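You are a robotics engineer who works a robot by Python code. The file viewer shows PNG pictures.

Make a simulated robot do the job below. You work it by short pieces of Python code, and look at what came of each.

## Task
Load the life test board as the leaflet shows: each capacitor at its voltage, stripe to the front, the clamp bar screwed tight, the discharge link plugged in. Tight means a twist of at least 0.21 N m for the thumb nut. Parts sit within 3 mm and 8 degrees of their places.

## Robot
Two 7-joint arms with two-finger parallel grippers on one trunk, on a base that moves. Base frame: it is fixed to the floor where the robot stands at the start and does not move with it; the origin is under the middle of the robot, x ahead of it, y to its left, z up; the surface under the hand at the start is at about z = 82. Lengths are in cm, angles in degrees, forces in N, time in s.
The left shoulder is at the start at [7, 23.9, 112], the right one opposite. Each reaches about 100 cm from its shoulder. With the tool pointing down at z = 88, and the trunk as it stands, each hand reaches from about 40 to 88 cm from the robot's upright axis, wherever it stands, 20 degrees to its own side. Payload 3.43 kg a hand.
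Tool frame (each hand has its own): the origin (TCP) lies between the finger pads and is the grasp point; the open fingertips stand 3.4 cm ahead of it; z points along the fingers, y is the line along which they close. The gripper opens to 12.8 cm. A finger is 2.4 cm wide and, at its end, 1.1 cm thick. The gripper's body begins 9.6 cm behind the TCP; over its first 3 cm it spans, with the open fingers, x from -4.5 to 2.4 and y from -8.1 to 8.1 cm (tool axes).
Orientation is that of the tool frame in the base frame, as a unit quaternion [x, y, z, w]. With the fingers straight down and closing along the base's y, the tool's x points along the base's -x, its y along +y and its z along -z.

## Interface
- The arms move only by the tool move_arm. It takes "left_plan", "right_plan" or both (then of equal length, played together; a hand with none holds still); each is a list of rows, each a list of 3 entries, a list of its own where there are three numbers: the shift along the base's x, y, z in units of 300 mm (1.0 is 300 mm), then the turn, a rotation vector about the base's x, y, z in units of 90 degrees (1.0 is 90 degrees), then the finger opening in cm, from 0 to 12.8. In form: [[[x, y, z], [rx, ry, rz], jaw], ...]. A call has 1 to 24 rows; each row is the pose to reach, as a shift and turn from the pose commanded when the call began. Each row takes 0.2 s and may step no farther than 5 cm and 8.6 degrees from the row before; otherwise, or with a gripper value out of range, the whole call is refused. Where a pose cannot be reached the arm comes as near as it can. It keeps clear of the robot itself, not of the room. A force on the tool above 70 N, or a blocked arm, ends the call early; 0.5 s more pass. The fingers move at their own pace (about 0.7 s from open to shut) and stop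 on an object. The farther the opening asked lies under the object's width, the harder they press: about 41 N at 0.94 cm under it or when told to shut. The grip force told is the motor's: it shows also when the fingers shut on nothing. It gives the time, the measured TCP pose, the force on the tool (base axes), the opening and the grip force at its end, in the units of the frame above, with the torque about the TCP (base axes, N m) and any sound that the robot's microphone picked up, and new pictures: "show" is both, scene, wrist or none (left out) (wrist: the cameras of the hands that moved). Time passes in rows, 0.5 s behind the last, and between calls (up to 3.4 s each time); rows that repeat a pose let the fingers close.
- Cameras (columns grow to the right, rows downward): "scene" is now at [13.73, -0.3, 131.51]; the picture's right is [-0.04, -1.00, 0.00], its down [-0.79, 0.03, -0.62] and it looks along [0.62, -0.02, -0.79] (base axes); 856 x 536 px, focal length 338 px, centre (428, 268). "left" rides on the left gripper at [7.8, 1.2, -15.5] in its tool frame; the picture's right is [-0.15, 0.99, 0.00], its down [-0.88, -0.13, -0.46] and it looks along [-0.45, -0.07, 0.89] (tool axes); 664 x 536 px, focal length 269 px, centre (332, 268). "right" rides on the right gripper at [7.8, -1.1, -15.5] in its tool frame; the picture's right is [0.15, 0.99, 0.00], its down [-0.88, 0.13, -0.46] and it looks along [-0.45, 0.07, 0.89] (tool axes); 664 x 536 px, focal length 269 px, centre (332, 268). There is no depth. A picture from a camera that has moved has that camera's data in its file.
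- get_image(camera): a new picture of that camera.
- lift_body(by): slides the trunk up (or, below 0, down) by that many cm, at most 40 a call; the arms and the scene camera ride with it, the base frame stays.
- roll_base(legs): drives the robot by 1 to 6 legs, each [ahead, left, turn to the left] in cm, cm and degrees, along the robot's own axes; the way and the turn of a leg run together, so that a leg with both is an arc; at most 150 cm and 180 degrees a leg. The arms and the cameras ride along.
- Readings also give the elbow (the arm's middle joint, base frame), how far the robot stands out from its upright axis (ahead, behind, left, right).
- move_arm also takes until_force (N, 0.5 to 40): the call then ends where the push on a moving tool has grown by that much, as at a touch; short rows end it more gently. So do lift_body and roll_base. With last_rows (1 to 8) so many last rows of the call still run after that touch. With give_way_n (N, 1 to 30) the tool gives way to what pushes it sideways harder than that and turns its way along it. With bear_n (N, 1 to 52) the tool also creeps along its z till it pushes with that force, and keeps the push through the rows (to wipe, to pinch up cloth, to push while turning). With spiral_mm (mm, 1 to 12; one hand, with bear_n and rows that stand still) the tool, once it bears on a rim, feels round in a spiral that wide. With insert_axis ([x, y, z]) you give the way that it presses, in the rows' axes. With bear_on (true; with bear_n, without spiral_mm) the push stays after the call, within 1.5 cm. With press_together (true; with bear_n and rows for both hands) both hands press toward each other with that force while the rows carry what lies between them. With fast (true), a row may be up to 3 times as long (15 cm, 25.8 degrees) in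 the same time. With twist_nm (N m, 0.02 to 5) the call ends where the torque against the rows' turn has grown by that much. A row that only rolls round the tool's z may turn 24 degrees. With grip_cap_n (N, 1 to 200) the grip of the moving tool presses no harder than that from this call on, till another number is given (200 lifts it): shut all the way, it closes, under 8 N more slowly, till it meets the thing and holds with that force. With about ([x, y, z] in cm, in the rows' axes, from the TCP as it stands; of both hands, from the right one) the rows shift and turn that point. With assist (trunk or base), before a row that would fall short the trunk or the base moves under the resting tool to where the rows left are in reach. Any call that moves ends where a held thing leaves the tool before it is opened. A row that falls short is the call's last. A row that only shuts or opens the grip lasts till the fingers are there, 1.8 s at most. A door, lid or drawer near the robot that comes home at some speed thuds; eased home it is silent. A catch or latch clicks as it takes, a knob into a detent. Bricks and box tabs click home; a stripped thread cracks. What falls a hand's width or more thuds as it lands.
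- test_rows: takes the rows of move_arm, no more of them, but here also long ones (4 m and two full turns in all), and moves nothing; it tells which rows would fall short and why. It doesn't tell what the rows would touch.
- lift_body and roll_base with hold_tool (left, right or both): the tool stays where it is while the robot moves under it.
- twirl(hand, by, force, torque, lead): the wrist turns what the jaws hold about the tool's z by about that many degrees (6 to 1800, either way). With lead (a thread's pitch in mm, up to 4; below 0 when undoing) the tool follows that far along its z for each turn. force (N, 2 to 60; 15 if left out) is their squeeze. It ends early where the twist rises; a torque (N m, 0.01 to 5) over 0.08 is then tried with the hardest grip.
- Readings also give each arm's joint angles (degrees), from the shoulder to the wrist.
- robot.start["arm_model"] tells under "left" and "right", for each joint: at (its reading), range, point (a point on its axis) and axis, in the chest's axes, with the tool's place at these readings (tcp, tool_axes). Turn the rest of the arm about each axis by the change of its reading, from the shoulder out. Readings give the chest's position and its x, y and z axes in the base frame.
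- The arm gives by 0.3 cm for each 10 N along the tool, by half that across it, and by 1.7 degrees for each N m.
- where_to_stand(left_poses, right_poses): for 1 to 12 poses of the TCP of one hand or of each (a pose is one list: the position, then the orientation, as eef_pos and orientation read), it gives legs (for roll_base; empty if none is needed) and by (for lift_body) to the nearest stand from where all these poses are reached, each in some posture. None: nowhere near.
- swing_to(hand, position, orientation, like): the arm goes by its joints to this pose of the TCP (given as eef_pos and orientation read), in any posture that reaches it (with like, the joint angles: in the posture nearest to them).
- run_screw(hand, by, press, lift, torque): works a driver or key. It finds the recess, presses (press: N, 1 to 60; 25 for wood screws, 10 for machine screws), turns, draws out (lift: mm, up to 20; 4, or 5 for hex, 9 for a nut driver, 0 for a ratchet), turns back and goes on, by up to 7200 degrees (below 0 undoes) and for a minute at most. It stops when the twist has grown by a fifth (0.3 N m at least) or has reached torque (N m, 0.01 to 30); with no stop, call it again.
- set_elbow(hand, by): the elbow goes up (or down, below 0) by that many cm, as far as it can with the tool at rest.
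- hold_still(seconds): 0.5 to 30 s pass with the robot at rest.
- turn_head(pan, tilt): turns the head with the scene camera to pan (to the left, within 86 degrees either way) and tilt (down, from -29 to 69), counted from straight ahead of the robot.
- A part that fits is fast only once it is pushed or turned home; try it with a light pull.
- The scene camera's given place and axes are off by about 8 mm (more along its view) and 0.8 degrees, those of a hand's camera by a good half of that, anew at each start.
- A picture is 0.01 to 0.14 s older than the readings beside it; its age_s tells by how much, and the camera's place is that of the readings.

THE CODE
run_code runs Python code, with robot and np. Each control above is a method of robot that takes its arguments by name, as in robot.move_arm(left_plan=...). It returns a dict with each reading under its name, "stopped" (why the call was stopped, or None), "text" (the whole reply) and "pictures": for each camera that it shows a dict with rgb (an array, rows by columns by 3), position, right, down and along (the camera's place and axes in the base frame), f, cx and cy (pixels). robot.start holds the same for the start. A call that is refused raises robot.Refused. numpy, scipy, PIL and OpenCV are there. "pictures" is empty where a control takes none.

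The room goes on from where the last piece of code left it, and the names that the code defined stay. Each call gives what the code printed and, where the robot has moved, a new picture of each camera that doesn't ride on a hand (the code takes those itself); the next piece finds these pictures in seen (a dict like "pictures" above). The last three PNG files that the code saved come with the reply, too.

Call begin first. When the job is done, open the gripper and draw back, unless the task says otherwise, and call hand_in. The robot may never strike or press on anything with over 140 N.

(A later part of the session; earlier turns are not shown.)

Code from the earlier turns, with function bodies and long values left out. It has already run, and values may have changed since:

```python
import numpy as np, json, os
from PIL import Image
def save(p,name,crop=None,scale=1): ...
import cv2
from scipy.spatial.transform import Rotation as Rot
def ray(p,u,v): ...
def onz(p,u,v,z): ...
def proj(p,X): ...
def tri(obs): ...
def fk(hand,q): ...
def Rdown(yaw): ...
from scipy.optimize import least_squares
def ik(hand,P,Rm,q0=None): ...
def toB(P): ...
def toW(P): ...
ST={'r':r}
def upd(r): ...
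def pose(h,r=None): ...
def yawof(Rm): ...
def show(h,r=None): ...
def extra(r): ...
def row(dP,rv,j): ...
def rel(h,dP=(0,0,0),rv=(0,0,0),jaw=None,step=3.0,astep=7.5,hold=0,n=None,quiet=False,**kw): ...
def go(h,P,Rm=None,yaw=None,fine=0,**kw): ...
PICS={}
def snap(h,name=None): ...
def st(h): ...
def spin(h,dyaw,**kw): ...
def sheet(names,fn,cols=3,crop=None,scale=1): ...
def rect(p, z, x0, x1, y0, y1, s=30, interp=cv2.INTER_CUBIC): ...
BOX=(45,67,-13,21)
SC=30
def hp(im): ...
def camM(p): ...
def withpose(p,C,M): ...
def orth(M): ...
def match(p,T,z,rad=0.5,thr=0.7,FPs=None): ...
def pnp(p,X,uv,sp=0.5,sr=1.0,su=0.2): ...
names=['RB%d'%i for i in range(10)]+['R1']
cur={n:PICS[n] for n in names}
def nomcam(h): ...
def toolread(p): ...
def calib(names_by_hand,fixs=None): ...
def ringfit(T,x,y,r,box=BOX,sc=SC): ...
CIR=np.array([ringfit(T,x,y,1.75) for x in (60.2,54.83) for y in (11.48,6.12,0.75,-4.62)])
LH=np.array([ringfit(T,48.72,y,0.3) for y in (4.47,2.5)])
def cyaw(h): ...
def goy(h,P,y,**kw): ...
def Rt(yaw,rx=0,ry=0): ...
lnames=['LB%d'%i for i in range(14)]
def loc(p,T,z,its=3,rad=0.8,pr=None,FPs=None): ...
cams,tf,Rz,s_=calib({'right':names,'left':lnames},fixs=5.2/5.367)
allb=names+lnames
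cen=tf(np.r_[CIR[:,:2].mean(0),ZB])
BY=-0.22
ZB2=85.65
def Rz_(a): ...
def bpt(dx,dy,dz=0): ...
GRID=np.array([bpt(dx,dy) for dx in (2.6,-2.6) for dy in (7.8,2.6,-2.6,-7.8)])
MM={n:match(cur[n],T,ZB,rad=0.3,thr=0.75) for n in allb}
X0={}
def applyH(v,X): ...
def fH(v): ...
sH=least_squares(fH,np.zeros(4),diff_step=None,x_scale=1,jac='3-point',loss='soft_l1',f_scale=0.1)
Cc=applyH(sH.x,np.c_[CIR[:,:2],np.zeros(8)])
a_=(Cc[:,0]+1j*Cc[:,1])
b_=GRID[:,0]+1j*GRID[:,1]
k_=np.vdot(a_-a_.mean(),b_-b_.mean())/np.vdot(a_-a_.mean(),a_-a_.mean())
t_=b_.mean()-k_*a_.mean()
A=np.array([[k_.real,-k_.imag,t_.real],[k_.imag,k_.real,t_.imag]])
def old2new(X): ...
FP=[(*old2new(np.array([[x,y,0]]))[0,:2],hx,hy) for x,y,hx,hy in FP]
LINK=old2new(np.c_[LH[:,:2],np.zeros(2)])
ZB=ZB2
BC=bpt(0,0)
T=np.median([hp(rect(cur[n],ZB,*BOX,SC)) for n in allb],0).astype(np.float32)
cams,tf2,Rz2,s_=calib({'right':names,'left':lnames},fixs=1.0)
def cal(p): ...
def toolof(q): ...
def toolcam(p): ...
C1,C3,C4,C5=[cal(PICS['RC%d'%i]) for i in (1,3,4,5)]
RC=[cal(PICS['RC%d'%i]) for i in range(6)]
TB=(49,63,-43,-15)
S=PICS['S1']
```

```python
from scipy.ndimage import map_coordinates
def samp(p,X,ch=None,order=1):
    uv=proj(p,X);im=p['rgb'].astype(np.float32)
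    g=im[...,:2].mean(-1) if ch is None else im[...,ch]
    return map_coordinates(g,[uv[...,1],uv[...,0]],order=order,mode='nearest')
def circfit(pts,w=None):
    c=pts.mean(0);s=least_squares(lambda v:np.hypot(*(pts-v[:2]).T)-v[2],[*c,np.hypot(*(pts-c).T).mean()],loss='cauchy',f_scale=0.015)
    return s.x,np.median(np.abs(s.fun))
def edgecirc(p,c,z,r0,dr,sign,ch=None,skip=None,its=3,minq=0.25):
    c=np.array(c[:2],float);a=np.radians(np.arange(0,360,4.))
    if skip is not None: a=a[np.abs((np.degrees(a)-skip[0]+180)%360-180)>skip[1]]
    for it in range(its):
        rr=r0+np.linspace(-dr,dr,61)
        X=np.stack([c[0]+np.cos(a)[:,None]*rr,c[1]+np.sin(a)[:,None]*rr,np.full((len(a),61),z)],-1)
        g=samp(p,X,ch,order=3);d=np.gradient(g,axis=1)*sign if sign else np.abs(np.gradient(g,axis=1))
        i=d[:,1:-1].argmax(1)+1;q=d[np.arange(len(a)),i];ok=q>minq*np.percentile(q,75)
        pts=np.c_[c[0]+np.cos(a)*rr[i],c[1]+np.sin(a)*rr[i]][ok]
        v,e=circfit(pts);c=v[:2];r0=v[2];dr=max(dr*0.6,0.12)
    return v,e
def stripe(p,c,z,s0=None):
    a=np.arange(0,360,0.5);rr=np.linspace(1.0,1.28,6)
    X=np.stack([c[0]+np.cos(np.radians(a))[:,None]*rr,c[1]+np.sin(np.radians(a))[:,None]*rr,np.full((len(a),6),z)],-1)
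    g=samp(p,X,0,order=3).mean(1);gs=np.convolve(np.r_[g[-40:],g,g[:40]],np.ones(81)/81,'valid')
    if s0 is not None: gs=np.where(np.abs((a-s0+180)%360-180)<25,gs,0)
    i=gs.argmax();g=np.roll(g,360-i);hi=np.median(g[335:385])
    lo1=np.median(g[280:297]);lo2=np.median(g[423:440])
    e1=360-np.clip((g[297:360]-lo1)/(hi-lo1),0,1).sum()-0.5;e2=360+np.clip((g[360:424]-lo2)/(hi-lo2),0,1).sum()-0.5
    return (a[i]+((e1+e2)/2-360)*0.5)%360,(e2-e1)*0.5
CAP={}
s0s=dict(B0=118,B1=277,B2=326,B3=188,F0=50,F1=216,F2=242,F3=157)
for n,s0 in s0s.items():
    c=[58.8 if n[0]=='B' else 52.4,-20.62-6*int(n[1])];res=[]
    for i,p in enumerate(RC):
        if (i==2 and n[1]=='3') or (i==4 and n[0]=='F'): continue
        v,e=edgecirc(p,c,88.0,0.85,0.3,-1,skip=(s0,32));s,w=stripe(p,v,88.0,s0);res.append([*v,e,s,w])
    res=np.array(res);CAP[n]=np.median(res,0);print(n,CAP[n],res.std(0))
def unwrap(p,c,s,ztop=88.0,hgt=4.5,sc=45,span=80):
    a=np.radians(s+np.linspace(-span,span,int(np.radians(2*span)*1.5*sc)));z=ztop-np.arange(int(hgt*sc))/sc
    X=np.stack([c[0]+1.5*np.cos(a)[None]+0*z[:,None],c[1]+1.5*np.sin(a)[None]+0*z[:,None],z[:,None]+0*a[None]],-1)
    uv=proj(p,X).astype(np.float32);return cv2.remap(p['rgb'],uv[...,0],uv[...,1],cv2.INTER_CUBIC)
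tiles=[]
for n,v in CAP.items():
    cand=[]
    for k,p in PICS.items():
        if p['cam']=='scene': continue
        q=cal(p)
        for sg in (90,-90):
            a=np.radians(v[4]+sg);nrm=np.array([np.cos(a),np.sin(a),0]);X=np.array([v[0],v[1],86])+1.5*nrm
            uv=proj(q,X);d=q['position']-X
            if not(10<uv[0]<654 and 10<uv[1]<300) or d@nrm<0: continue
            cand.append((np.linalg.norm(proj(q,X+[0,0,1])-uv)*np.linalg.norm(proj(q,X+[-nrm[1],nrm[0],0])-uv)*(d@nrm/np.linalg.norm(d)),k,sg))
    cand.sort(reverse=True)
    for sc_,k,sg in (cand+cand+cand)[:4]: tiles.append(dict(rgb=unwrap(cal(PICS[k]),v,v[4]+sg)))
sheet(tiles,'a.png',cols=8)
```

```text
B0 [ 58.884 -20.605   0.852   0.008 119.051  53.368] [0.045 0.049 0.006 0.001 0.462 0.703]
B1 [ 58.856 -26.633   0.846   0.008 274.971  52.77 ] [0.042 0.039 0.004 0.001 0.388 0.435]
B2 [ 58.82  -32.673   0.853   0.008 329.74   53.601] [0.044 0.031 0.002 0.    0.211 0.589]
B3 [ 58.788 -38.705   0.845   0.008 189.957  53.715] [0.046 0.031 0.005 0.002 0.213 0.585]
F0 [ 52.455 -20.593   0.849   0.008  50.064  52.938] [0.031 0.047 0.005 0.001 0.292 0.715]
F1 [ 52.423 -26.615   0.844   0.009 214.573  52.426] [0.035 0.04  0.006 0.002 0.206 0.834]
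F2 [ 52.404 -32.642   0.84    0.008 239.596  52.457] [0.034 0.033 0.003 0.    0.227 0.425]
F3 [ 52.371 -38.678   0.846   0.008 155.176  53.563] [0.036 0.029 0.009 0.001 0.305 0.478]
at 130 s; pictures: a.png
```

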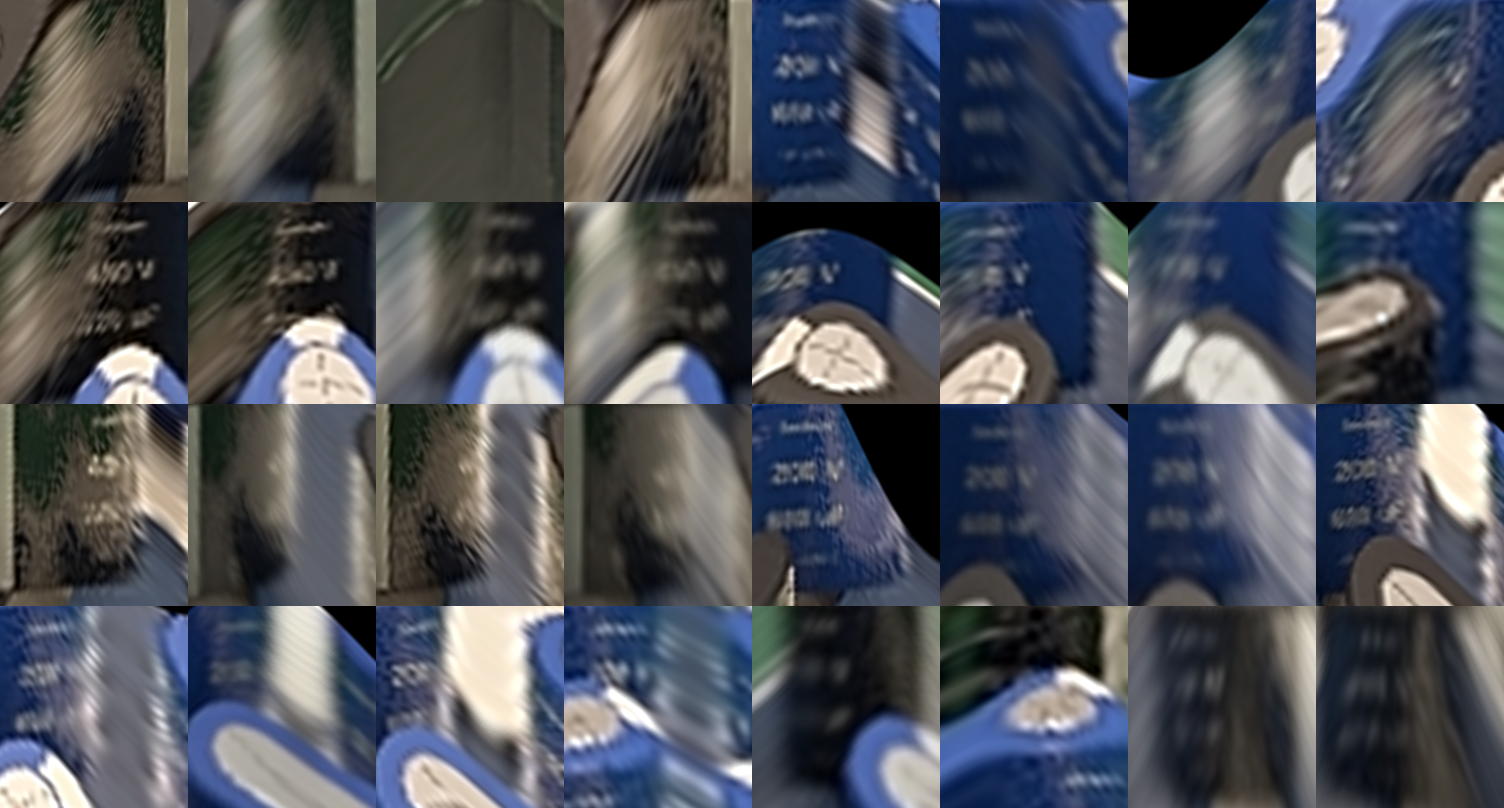

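```python
import inspect
ZT=88.1
def tcpest(h,name=None):
    p=snap(h,name);q=cal(p);return q
n='B3';yp=-45;yk=yp+CAP[n][4]-180-BY
goy('right',[CAP[n][0],CAP[n][1],94],yk,jaw=4.6,hold=3,quiet=True);show('right')
q=tcpest('right','g0')
def mark(p,X,fn,crop,scale,col=(255,0,0),lines=None):
    im=np.array(Image.fromarray(p['rgb']).crop(crop).resize(((crop[2]-crop[0])*scale,(crop[3]-crop[1])*scale),Image.LANCZOS))
    for uv in (proj(p,np.array(X).reshape(-1,3)) if len(X) else []):
        u,v=(uv-crop[:2]+0.5)*scale-0.5
        if np.isfinite(u) and abs(u)<5000 and abs(v)<5000: cv2.circle(im,(int(round(u)),int(round(v))),2,col,-1)
    if fn: Image.fromarray(im).save(fn)
    return dict(rgb=im)
w=ST['r']['right_width']/2
mark(toolcam(q),[[x,y,z] for x in(-1.2,0,1.2) for y in (-w,w,-w-1.1,w+1.1) for z in (3.4,0)],'a.png',(230,170,430,330),6)
save(PICS['S1'],'b.png',(500,0,720,145),5)
```

```text
right t 133.3 P [ 58.81 -38.65  93.85] yaw -34.9 z [-0.001 -0.004 -1.   ] F [-0.1 -0.9 -0.4] M [-0.04 -0.02 -0.03] w 4.54 g 0.0 q [96, 58, -90, 101, -86, 94, -102] stop None
at 133 s; pictures: scene, a.png, b.png
```

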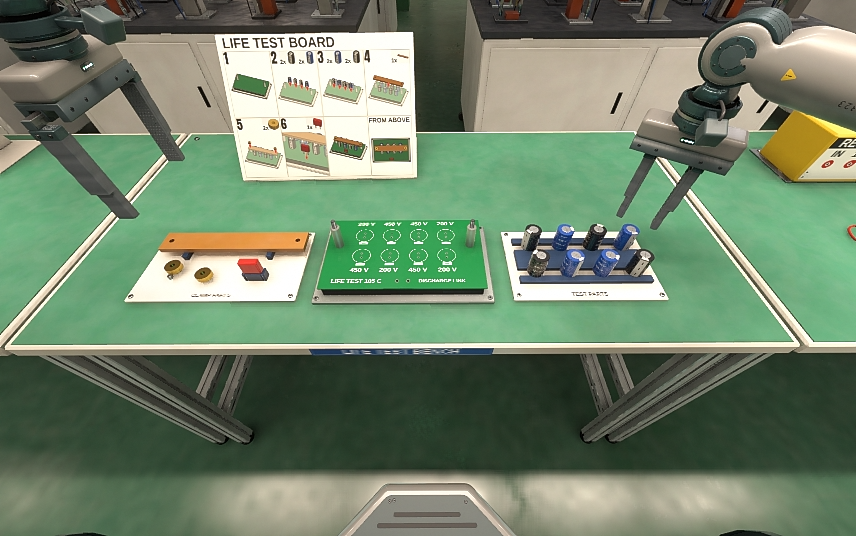

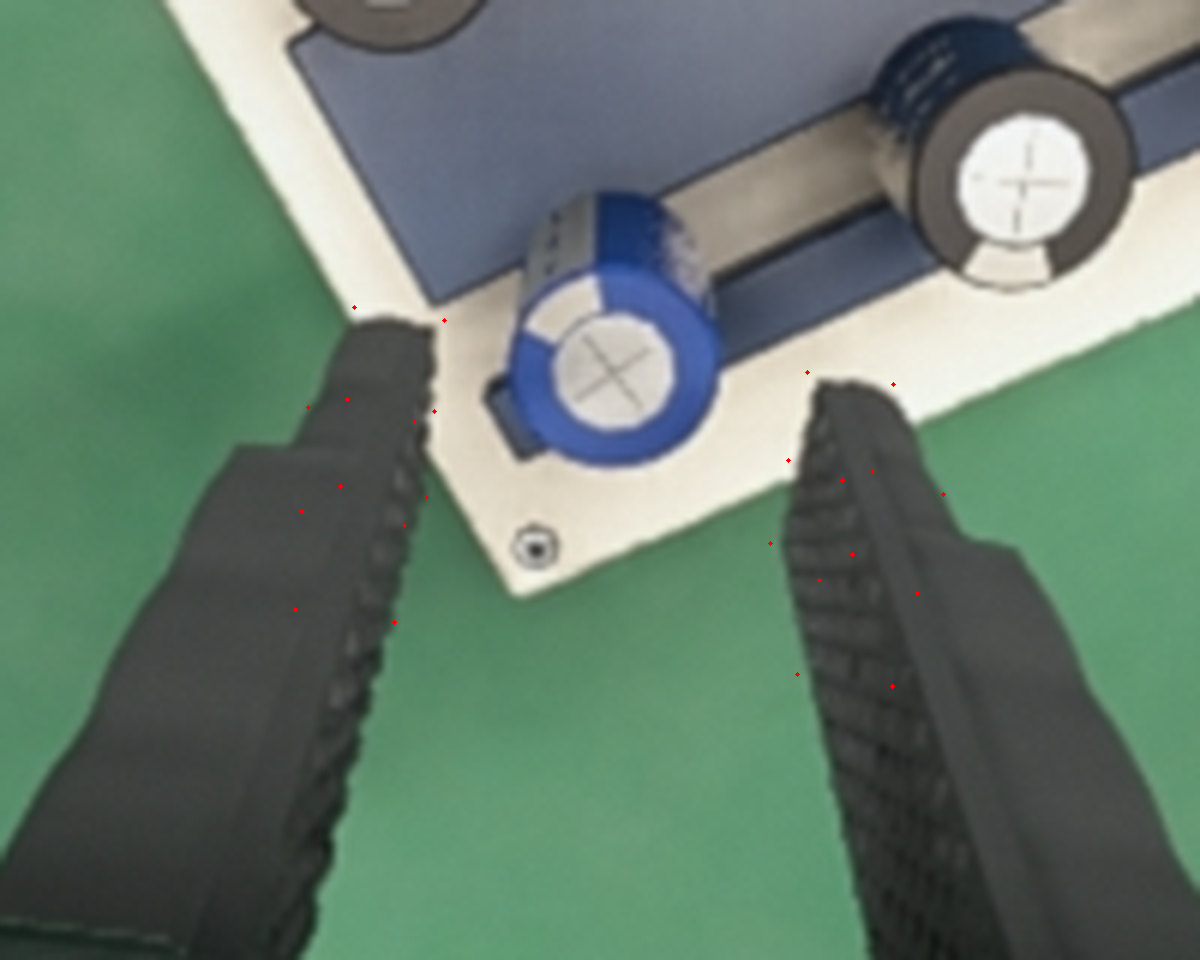

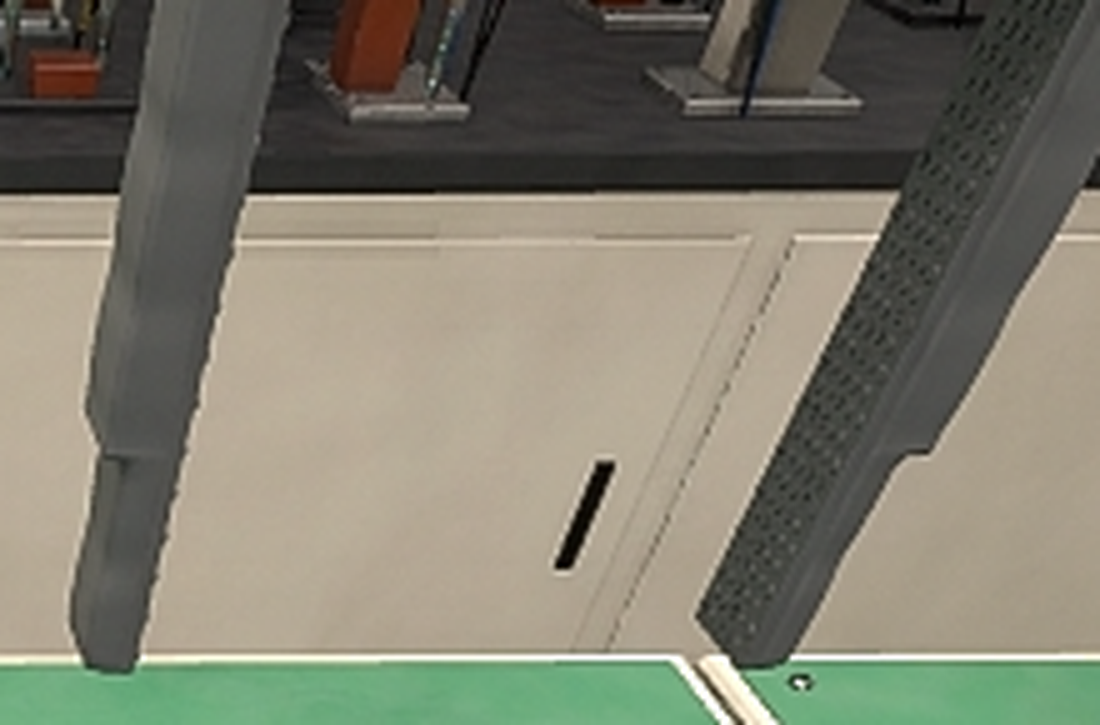

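```python
def seecap(q,c,z,s0):
    v,e=edgecirc(q,c,z,0.85,0.3,-1,skip=(s0,32));s,w=stripe(q,v,z,s0);return np.array([v[0],v[1],z]),v[2],s,e,w
def level(q,yaw):
    return Rot.from_matrix(Rdown(yaw)@q['Rt'].T).as_rotvec(degrees=True)
def pickcap(n,yk,zg=88.6):
    h='right'
    for zt in (92.5,zg,zg):
        q=tcpest(h);X,r_,s,e,w=seecap(q,CAP[n],ZT,CAP[n][4])
        d=np.r_[X[:2],zt]-q['Pt'];print('cap',X.round(2),'r %.3f s %.1f e %.3f'%(r_,s,e),'d',d.round(2))
        assert np.linalg.norm(X[:2]-CAP[n][:2])<0.4 and e<0.03
        if np.linalg.norm(d)>0.08:
            r=rel(h,d,level(q,yk),step=1.0,hold=1,quiet=True,until_force=6)
            if r['stopped']: show(h);raise Exception('touch')
    r=rel(h,jaw=0,hold=3,grip_cap_n=30,quiet=True);show(h)
    q=tcpest(h);X,r_,s,e,w=seecap(q,CAP[n],ZT,CAP[n][4]);print('gripped',X.round(2),r_,s,'in tool',(q['Rt'].T@(X-q['Pt'])).round(3))
    return q
q=pickcap(n,yk)
mark(q,[],'a.png',(230,170,430,330),6);
```

```text
cap [ 58.75 -38.62  88.1 ] r 0.841 s 189.6 e 0.007 d [-0.03  0.01 -1.28]
cap [ 58.77 -38.74  88.1 ] r 0.842 s 189.5 e 0.005 d [ 0.01  0.01 -4.01]
cap [ 58.77 -38.64  88.1 ] r 0.844 s 189.5 e 0.007 d [ 0.08  0.1  -0.05]
right t 138.9 P [ 58.68 -38.56  88.5 ] yaw -34.9 z [-0.005 -0.005 -1.   ] F [ 0.6 -0.2  0.4] M [-0.04  0.02 -0.01] w 2.86 g 27.2 q [93, 58, -93, 102, -89, 89, -102] stop None
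gripped [ 58.8  -38.61  88.1 ] 0.8424842030907245 188.24440002441406 in tool [-0.132  0.018  0.424]
at 139 s; pictures: scene, a.png
```

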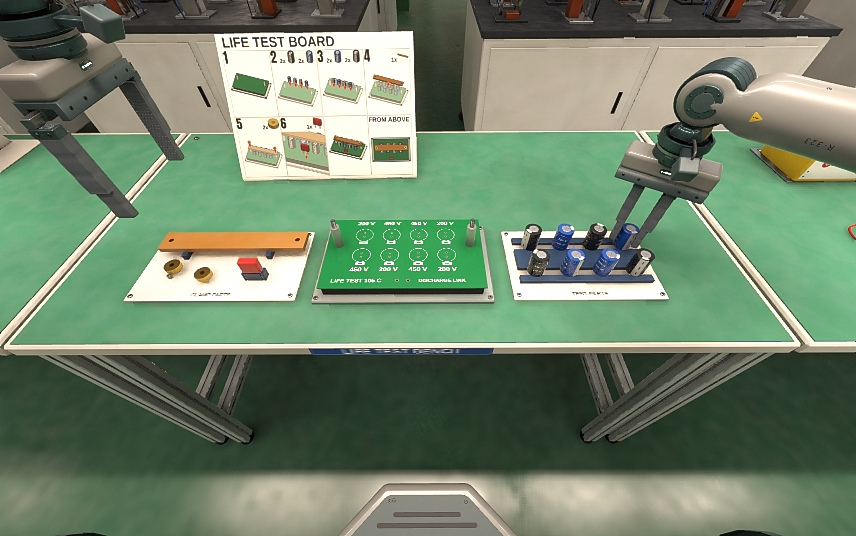

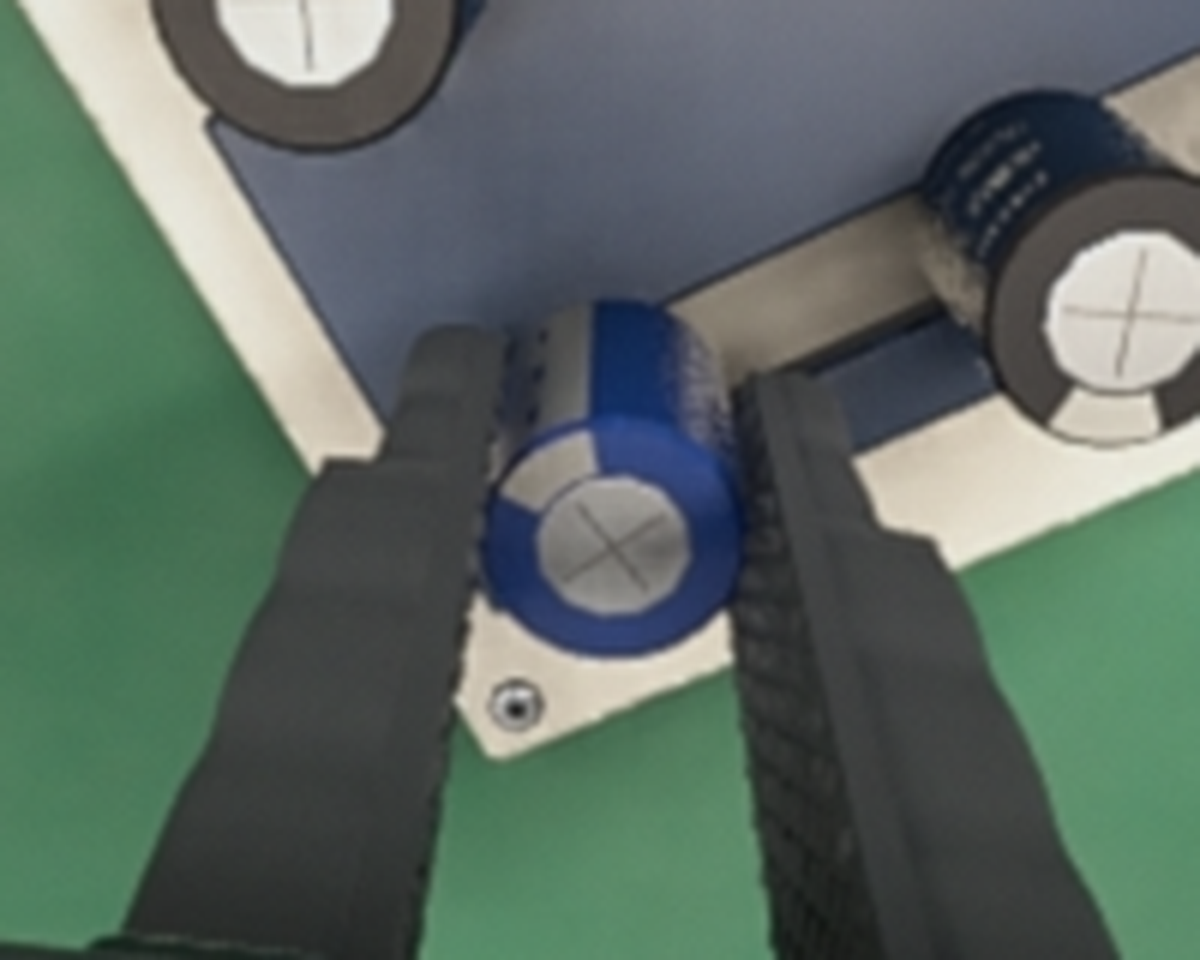

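```python
def inhand(p,z=0.45,s0=None,c=(0,0)):
    # cap top in a frame fixed to the tool: (-x, y, -z) of the tool, so that z is up
    D=np.diag([-1.,1,-1]);cc,M=cams[p['cam']];q=withpose(p,D@cc,D@M)
    v,e=edgecirc(q,c,-z,0.85,0.3,-1,skip=(s0,32));s,w=stripe(q,v,-z,s0);return v,s,e,q
print(inhand(q,0.42,225)[:3])
rel('right',(0,0,2),step=0.5,quiet=True);show('right')
rel('right',(0,0,10),quiet=True);show('right')
p=snap('right');print(inhand(p,0.42,225)[:3])
goy('left',[56,32,106],-20,quiet=True)
Robs=Rt(-90,-60,0)
P0,R0_=pose('left');rv=Rot.from_matrix(Robs@R0_.T).as_rotvec(degrees=True)
print(robot.test_rows(left_plan=[row(np.array([56,15,104])-P0,rv,12.8)])['text'])
```

```text
(array([0.13 , 0.019, 0.842]), np.float64(223.1249237060547), np.float64(0.007821719877830369))
right t 140.6 P [ 58.83 -38.59  90.61] yaw -34.9 z [-0.005 -0.005 -1.   ] F [-0.4  0.5 -0.7] M [-0.    0.01  0.07] w 2.87 g 23.7 q [94, 58, -92, 102, -88, 91, -102] stop None
right t 142.0 P [ 59.01 -38.69 100.52] yaw -34.9 z [-0.005 -0.005 -1.   ] F [ 0.1  0.1 -0.5] M [ 0.01 -0.01  0.  ] w 2.87 g 23.5 q [101, 57, -87, 99, -82, 101, -103] stop None
(array([-0.345, -0.055,  0.793]), np.float64(222.52520751953125), np.float64(0.005078765569694443))
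left hand would fall short: row 1 (row 1: joint 6, 7 at its end (1 is at the shoulder); short by 8.2 cm and 43.0 degrees; another posture of the arm reaches the last pose; with assist the robot looks for a place from which the rows are in reach)
at 145 s; pictures: scene
```

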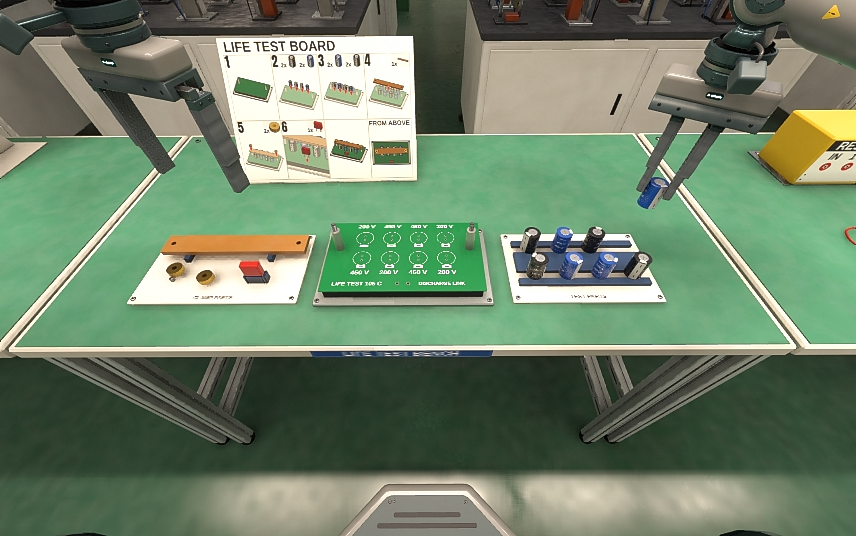

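```python
p2=snap('right');show('right')
for z in (0.42,1.0,1.4,1.8): print(z,inhand(p2,z,225,c=(-0.2,0))[:3])
sheet([mark(k,[],None,(260,190,400,310),6) for k in (q,p,p2)],'a.png',cols=3,scale=0.75)
save(seen['scene'],'b.png',(610,110,740,230),7)
```

```text
right t 145.4 P [ 59.01 -38.74 100.52] yaw -34.9 z [-0.005 -0.005 -1.   ] F [0.7 0.2 0.3] M [-0.04 -0.    0.01] w 2.87 g 23.7 q [101, 57, -88, 99, -82, 101, -103] stop None
0.42 (array([-0.344, -0.055,  0.793]), np.float64(222.44383239746094), np.float64(0.004350734671097756))
1.0 (array([-0.086, -0.017,  0.822]), np.float64(222.44363403320312), np.float64(0.004403009704597172))
1.4 (array([0.093, 0.011, 0.841]), np.float64(222.47042846679688), np.float64(0.005998340560129045))
1.8 (array([0.272, 0.037, 0.861]), np.float64(222.52340698242188), np.float64(0.004438328487697707))
at 145 s; pictures: a.png, b.png
```

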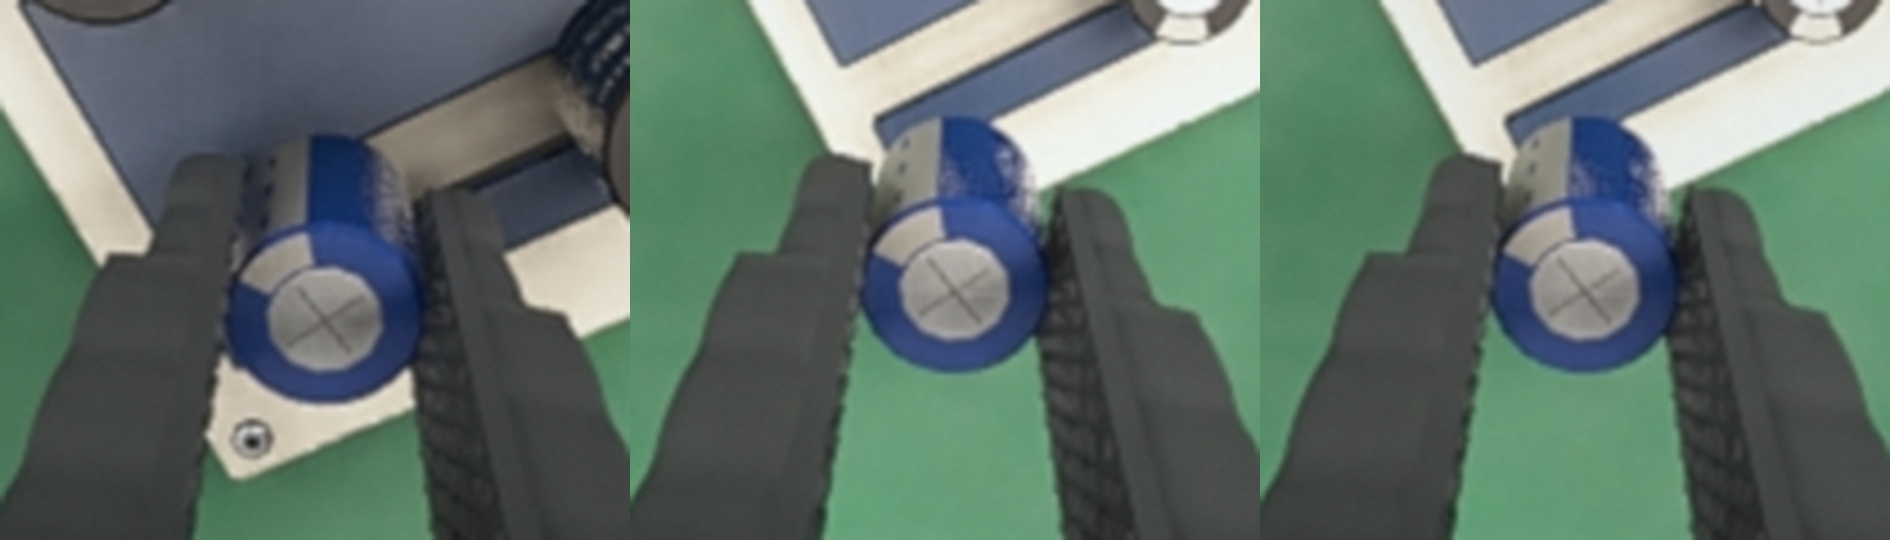

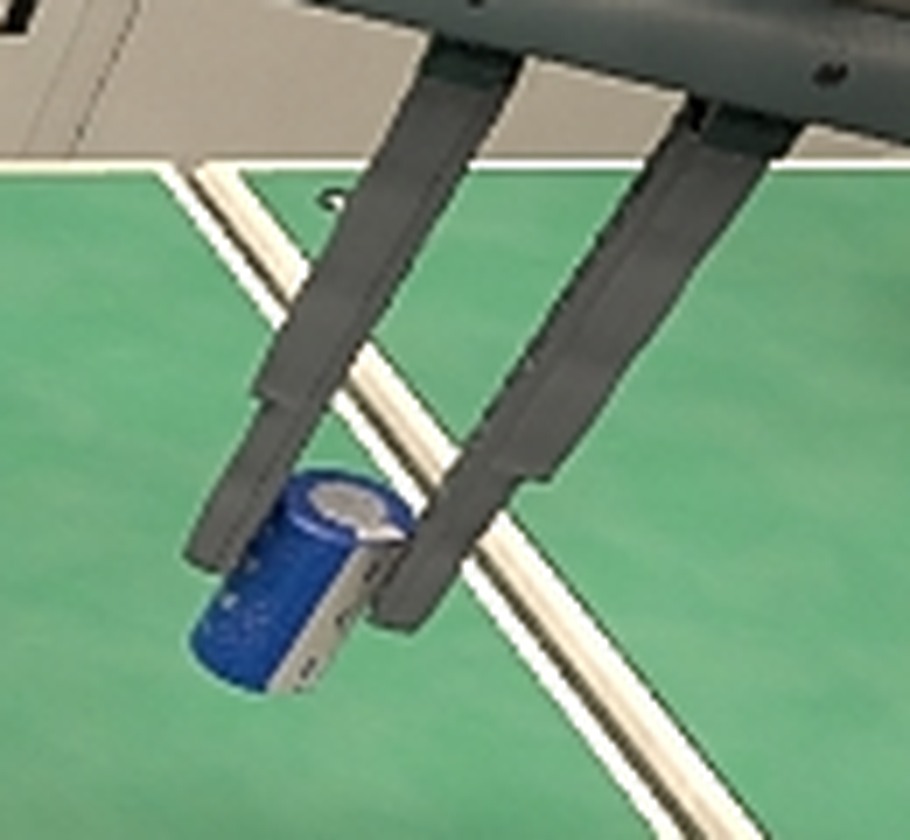

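```python
RD=0.842
def hold(p,s0,z=1.0,pr=True):
    c=(0,0)
    for i in range(3):
        v,s,e,qq=inhand(p,z,s0,c);k=RD/v[2];C=qq['position'];X=C+(np.r_[v[:2],-z]-C)*k;z=-X[2];c=X[:2]
    if pr: print('in hand',X.round(3),'stripe %.1f e %.3f'%(s,e))
    return X,s
for d,stp in [(-3,1),(-3,1),(-3,1),(-1,0.5),(0,1),(2,0.5),(-2,0.5),(3,3),(-3,1)]:
    rel('right',(0,0,d),step=stp,quiet=True);show('right');hold(snap('right'),223,1.4)
```

```text
right t 146.5 P [ 58.86 -38.72  97.45] yaw -34.9 z [-0.005 -0.005 -1.   ] F [-0.4  0.1 -0.9] M [0. 0. 0.] w 2.87 g 24.1 q [98, 58, -88, 100, -84, 98, -102] stop None
in hand [ 0.1    0.011 -1.417] stripe 222.5 e 0.007
right t 147.6 P [ 58.94 -38.53  94.38] yaw -34.9 z [-0.005 -0.005 -1.   ] F [ 0.3 -0.2 -0.7] M [0. 0. 0.] w 2.87 g 24.1 q [95, 58, -89, 101, -86, 95, -102] stop None
in hand [ 0.102  0.012 -1.422] stripe 222.6 e 0.007
right t 148.8 P [ 58.79 -38.58  91.56] yaw -34.9 z [ 0.001 -0.004 -1.   ] F [ 0.6  1.  -0.5] M [ 0.    0.   -0.01] w 2.87 g 23.6 q [92, 58, -89, 102, -89, 92, -102] stop None
in hand [ 0.101  0.013 -1.419] stripe 222.4 e 0.007
right t 149.7 P [ 58.85 -38.51  90.48] yaw -34.9 z [ 0.001 -0.004 -1.   ] F [ 1.  -0.8 -0.5] M [-0.02 -0.03  0.04] w 2.87 g 23.8 q [91, 58, -90, 102, -89, 92, -102] stop None
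in hand [ 0.103  0.013 -1.424] stripe 222.5 e 0.007
right t 150.0 P [ 58.84 -38.51  90.48] yaw -34.9 z [ 0.001 -0.004 -1.   ] F [ 0.3 -0.1  0.5] M [-0.02 -0.01 -0.02] w 2.87 g 23.4 q [91, 58, -90, 102, -89, 92, -102] stop None
in hand [ 0.104  0.013 -1.422] stripe 222.3 e 0.007
right t 151.3 P [ 58.82 -38.46  92.47] yaw -34.9 z [ 0.001 -0.004 -1.   ] F [-0.3  0.1 -0.1] M [0.   0.02 0.  ] w 2.87 g 24.0 q [93, 58, -89, 102, -88, 93, -102] stop None
in hand [ 0.1    0.012 -1.419] stripe 222.4 e 0.007
right t 152.5 P [ 58.89 -38.64  90.42] yaw -34.9 z [-0.001 -0.004 -1.   ] F [-1.1  0.6  0.1] M [ 0.02  0.05 -0.02] w 2.87 g 23.9 q [91, 58, -89, 102, -89, 92, -102] stop None
in hand [ 0.109  0.016 -1.436] stripe 222.5 e 0.008
right t 153.3 P [ 58.94 -38.5   93.4 ] yaw -34.9 z [ 0.001 -0.004 -1.   ] F [ 0.2  0.1 -0.4] M [-0.    0.04  0.03] w 2.87 g 23.4 q [95, 58, -90, 102, -87, 94, -102] stop None
in hand [ 0.108  0.015 -1.432] stripe 222.5 e 0.007
right t 154.4 P [ 58.9  -38.44  90.53] yaw -34.9 z [ 0.001 -0.004 -1.   ] F [-0.9 -0.1 -0.1] M [0. 0. 0.] w 2.87 g 23.7 q [92, 58, -91, 102, -89, 91, -102] stop None
in hand [ 0.101  0.013 -1.419] stripe 222.5 e 0.008
at 154 s; pictures: scene
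```

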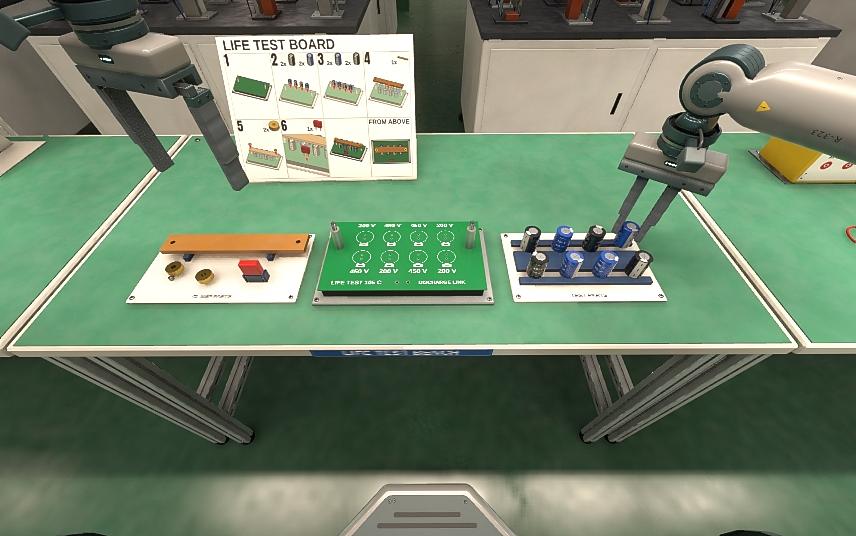

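```python
rel('right',(0,0,10),quiet=True)
goy('left',[54,40,106],0,quiet=True)
G=GRID[0]
go('right',[G[0],G[1],100.5],yaw=-43,quiet=True);show('right')
go('right',[G[0],G[1],94],yaw=-43,step=1.5,hold=1,quiet=True);show('right')
def boardview(h,name=None,pr='pnp'):
    p=snap(h,name);q0=cal(p);q=loc(q0,T,ZB,rad=0.5,pr=pr)
    q['Pt'],q['Rt']=toolof(q)
    if pr: print('  tool by board',q['Pt'].round(2),'yaw %.2f'%yawof(q['Rt']),q['Rt'][:2,2].round(3),'vs readings',(q['Pt']-q0['Pt']).round(2))
    return q
qg=q
q=boardview('right','h0');X,s=hold(q,223,1.4)
D=np.diag([-1.,1,-1])
top=q['Pt']+q['Rt']@D@X;print('top',top,'d',top-G)
def ring(c,r,Rm=np.eye(3),n=48,a0=0,a1=360):
    a=np.radians(np.linspace(a0,a1,n,endpoint=False));return np.asarray(c)+(np.c_[np.cos(a),np.sin(a),0*a]*r)@Rm.T
Rc=q['Rt']@D
m1=mark(q,np.r_[ring(top,1.5,Rc),ring(top-4.5*Rc[:,2],1.5,Rc)],None,(270,190,390,310),8)
m2=mark(qg,np.r_[ring([58.8,-38.61,88.1],1.5),ring([58.8,-38.61,88.1-4.5],1.5)],None,(270,190,390,310),8)
sheet([m1,m2],'a.png',cols=2);save(q,'b.png',scale=2)
```

```text
right t 160.9 P [ 60.57  11.2  100.55] yaw -42.8 z [ 0.002 -0.    -1.   ] F [-0.1 -1.   0.2] M [-0.02 -0.01 -0.03] w 2.87 g 24.4 q [101, 0, -87, 75, -81, 95, -61] stop None
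right t 163.2 P [60.11 11.01 93.79] yaw -42.9 z [ 0.  0. -1.] F [ 0.  -0.1 -0.4] M [0.01 0.01 0.01] w 2.87 g 23.9 q [96, 0, -91, 78, -84, 90, -60] stop None
pnp 31 0.05
  tool by board [60.14 11.14 93.81] yaw -42.83 [-0.001  0.001] vs readings [ 0.08  0.05 -0.02]
in hand [ 0.069  0.01  -1.319] stripe 221.3 e 0.008
top [60.194 11.099 92.493] d [ 0.005 -0.029  6.843]
at 163 s; pictures: scene, a.png, b.png
```

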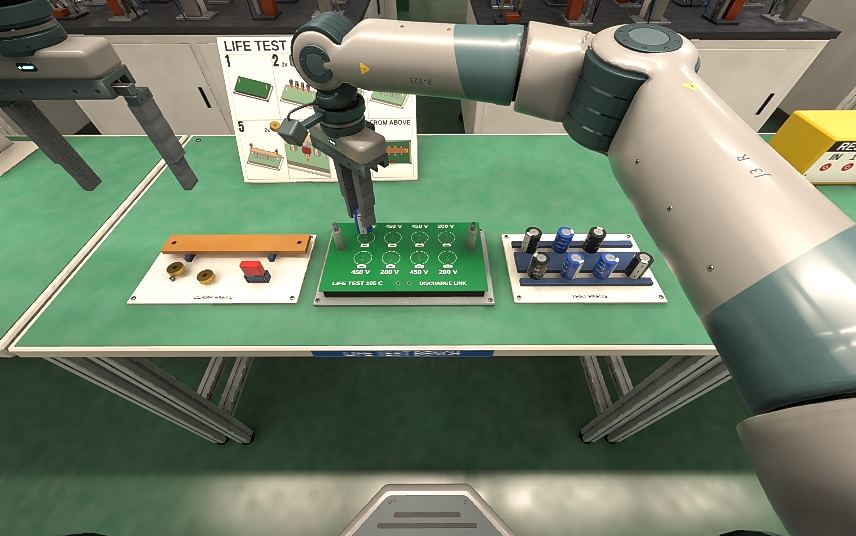

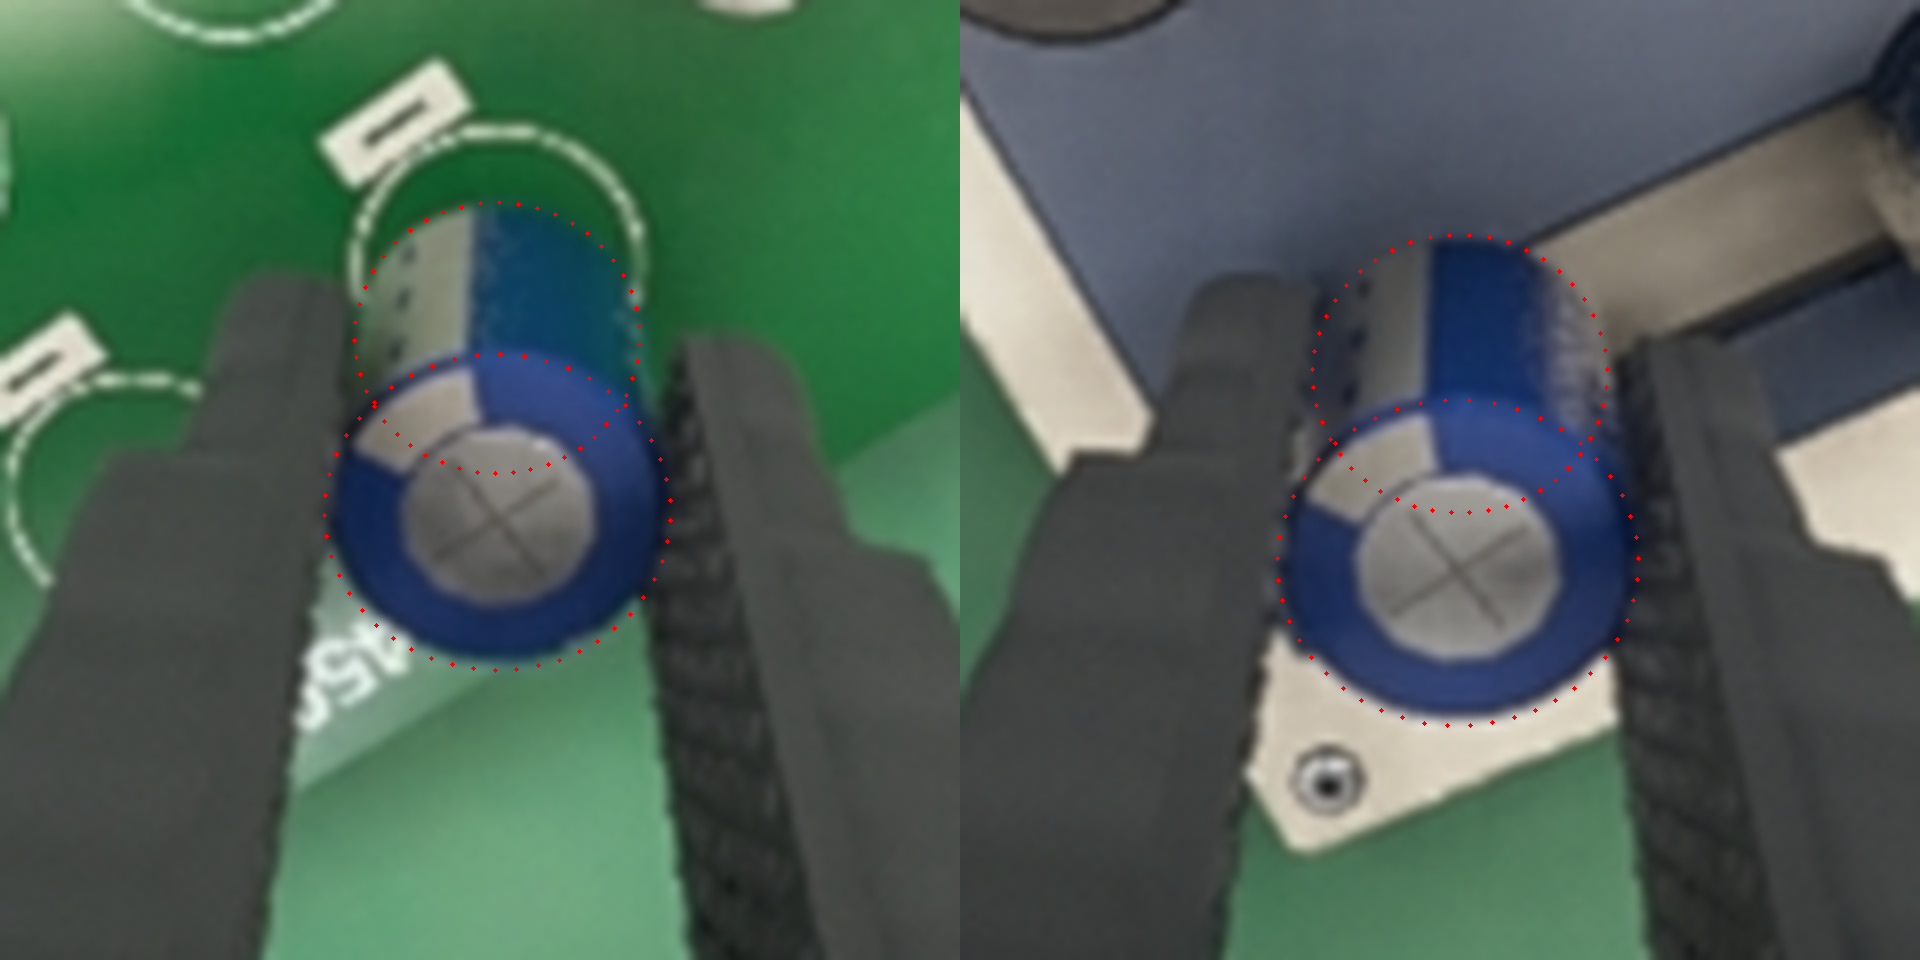

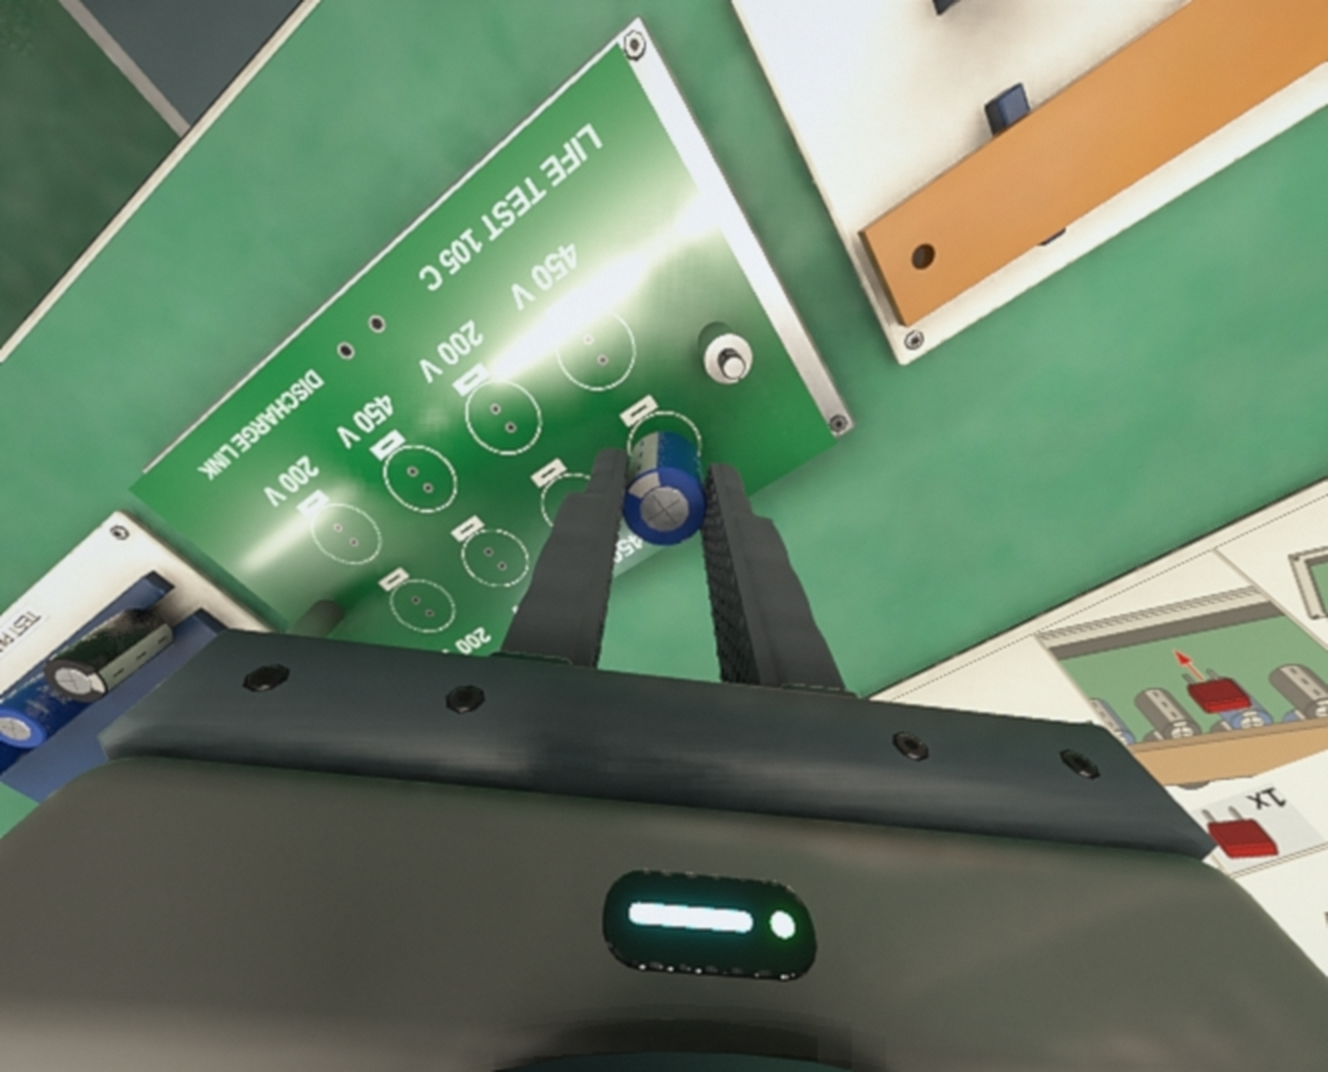

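```python
def capstate(G,s0,zh,pr=True,name=None):
    q=boardview('right',name,pr=None);v,s,e,qq=inhand(q,zh,s0,(0,0))
    Rc=q['Rt']@D;top=q['Pt']+Rc@np.r_[v[:2],-zh];bot=top-4.5*Rc[:,2];sw=(s+yawof(q['Rt'])-BY)%360-180
    if pr: print('bottom-G',(bot-G).round(3),'stripe err %.1f'%sw,'tilt',Rc[:2,2].round(3),'inhand',v.round(3),'e %.3f'%e,'tcp z %.2f'%q['Pt'][2])
    return q,bot,sw,v
def align(G,s0,zh,hgt,its=5,tol=0.025):
    for i in range(its):
        q,bot,sw,v=capstate(G,s0,zh)
        d=G+[0,0,hgt]-bot;rv=level(q,yawof(q['Rt']));rv[2]=-sw
        if np.linalg.norm(d[:2])<tol and abs(d[2])<0.15 and abs(sw)<1.2: break
        if np.linalg.norm(rv[:2])<0.35: rv[:2]=0
        if abs(sw)<0.7: rv[2]=0
        d=d-np.cross(np.radians(rv),bot-q['Pt'])
        r=rel('right',d,rv,step=1.0,hold=2,quiet=True)
    return q
align(G,222,1.42,1.2)
r=rel('right',(0,0,-1.3),step=0.1,until_force=3);show('right')
q,bot,sw,v=capstate(G,222,1.42)
mark(q,[],'a.png',(270,190,390,310),8);
```

```text
bottom-G [ 0.04  -0.049  2.242] stripe err -1.3 tilt [ 0.001 -0.001] inhand [0.116 0.016 0.847] e 0.008 tcp z 93.81
bottom-G [-0.004 -0.073  1.219] stripe err 0.1 tilt [ 0.002 -0.001] inhand [0.115 0.018 0.846] e 0.008 tcp z 92.79
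bottom-G [-0.008 -0.088  1.202] stripe err 0.0 tilt [ 0.002 -0.001] inhand [0.118 0.02  0.847] e 0.008 tcp z 92.77
bottom-G [0.022 0.102 1.265] stripe err 0.1 tilt [ 0.003 -0.   ] inhand [0.116 0.017 0.847] e 0.008 tcp z 92.84
bottom-G [-0.077  0.015  1.16 ] stripe err -0.3 tilt [ 0.002 -0.   ] inhand [0.117 0.018 0.848] e 0.008 tcp z 92.73
   >> right joints allow a turn about the tool's z of: [260.0, -110.0] | stopped in row 9 (right hand): the force on the tool changed by as much as was asked; the commanded pose now lies on the row's line, as far along as the tool got
STOPPED stopped in row 9 (right hand): the force on the tool changed by as much as was asked; the commanded pose now lies on the row's line, as far along as the tool got
right t 169.2 P [60.18 11.18 92.23] yaw -41.8 z [-0.002 -0.001 -1.   ] F [-0.   0.4 -0.2] M [ 0.    0.   -0.01] w 2.87 g 23.6 q [95, 0, -92, 78, -85, 89, -60] stop stopped in row 9 (right hand): the force on the tool changed by as much as was asked; the commanded pose now lies on the row's line, as far along as the tool got
bottom-G [-0.027 -0.038  0.726] stripe err -0.5 tilt [ 0.003 -0.001] inhand [0.12  0.016 0.846] e 0.008 tcp z 92.30
at 169 s; pictures: scene, a.png
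```

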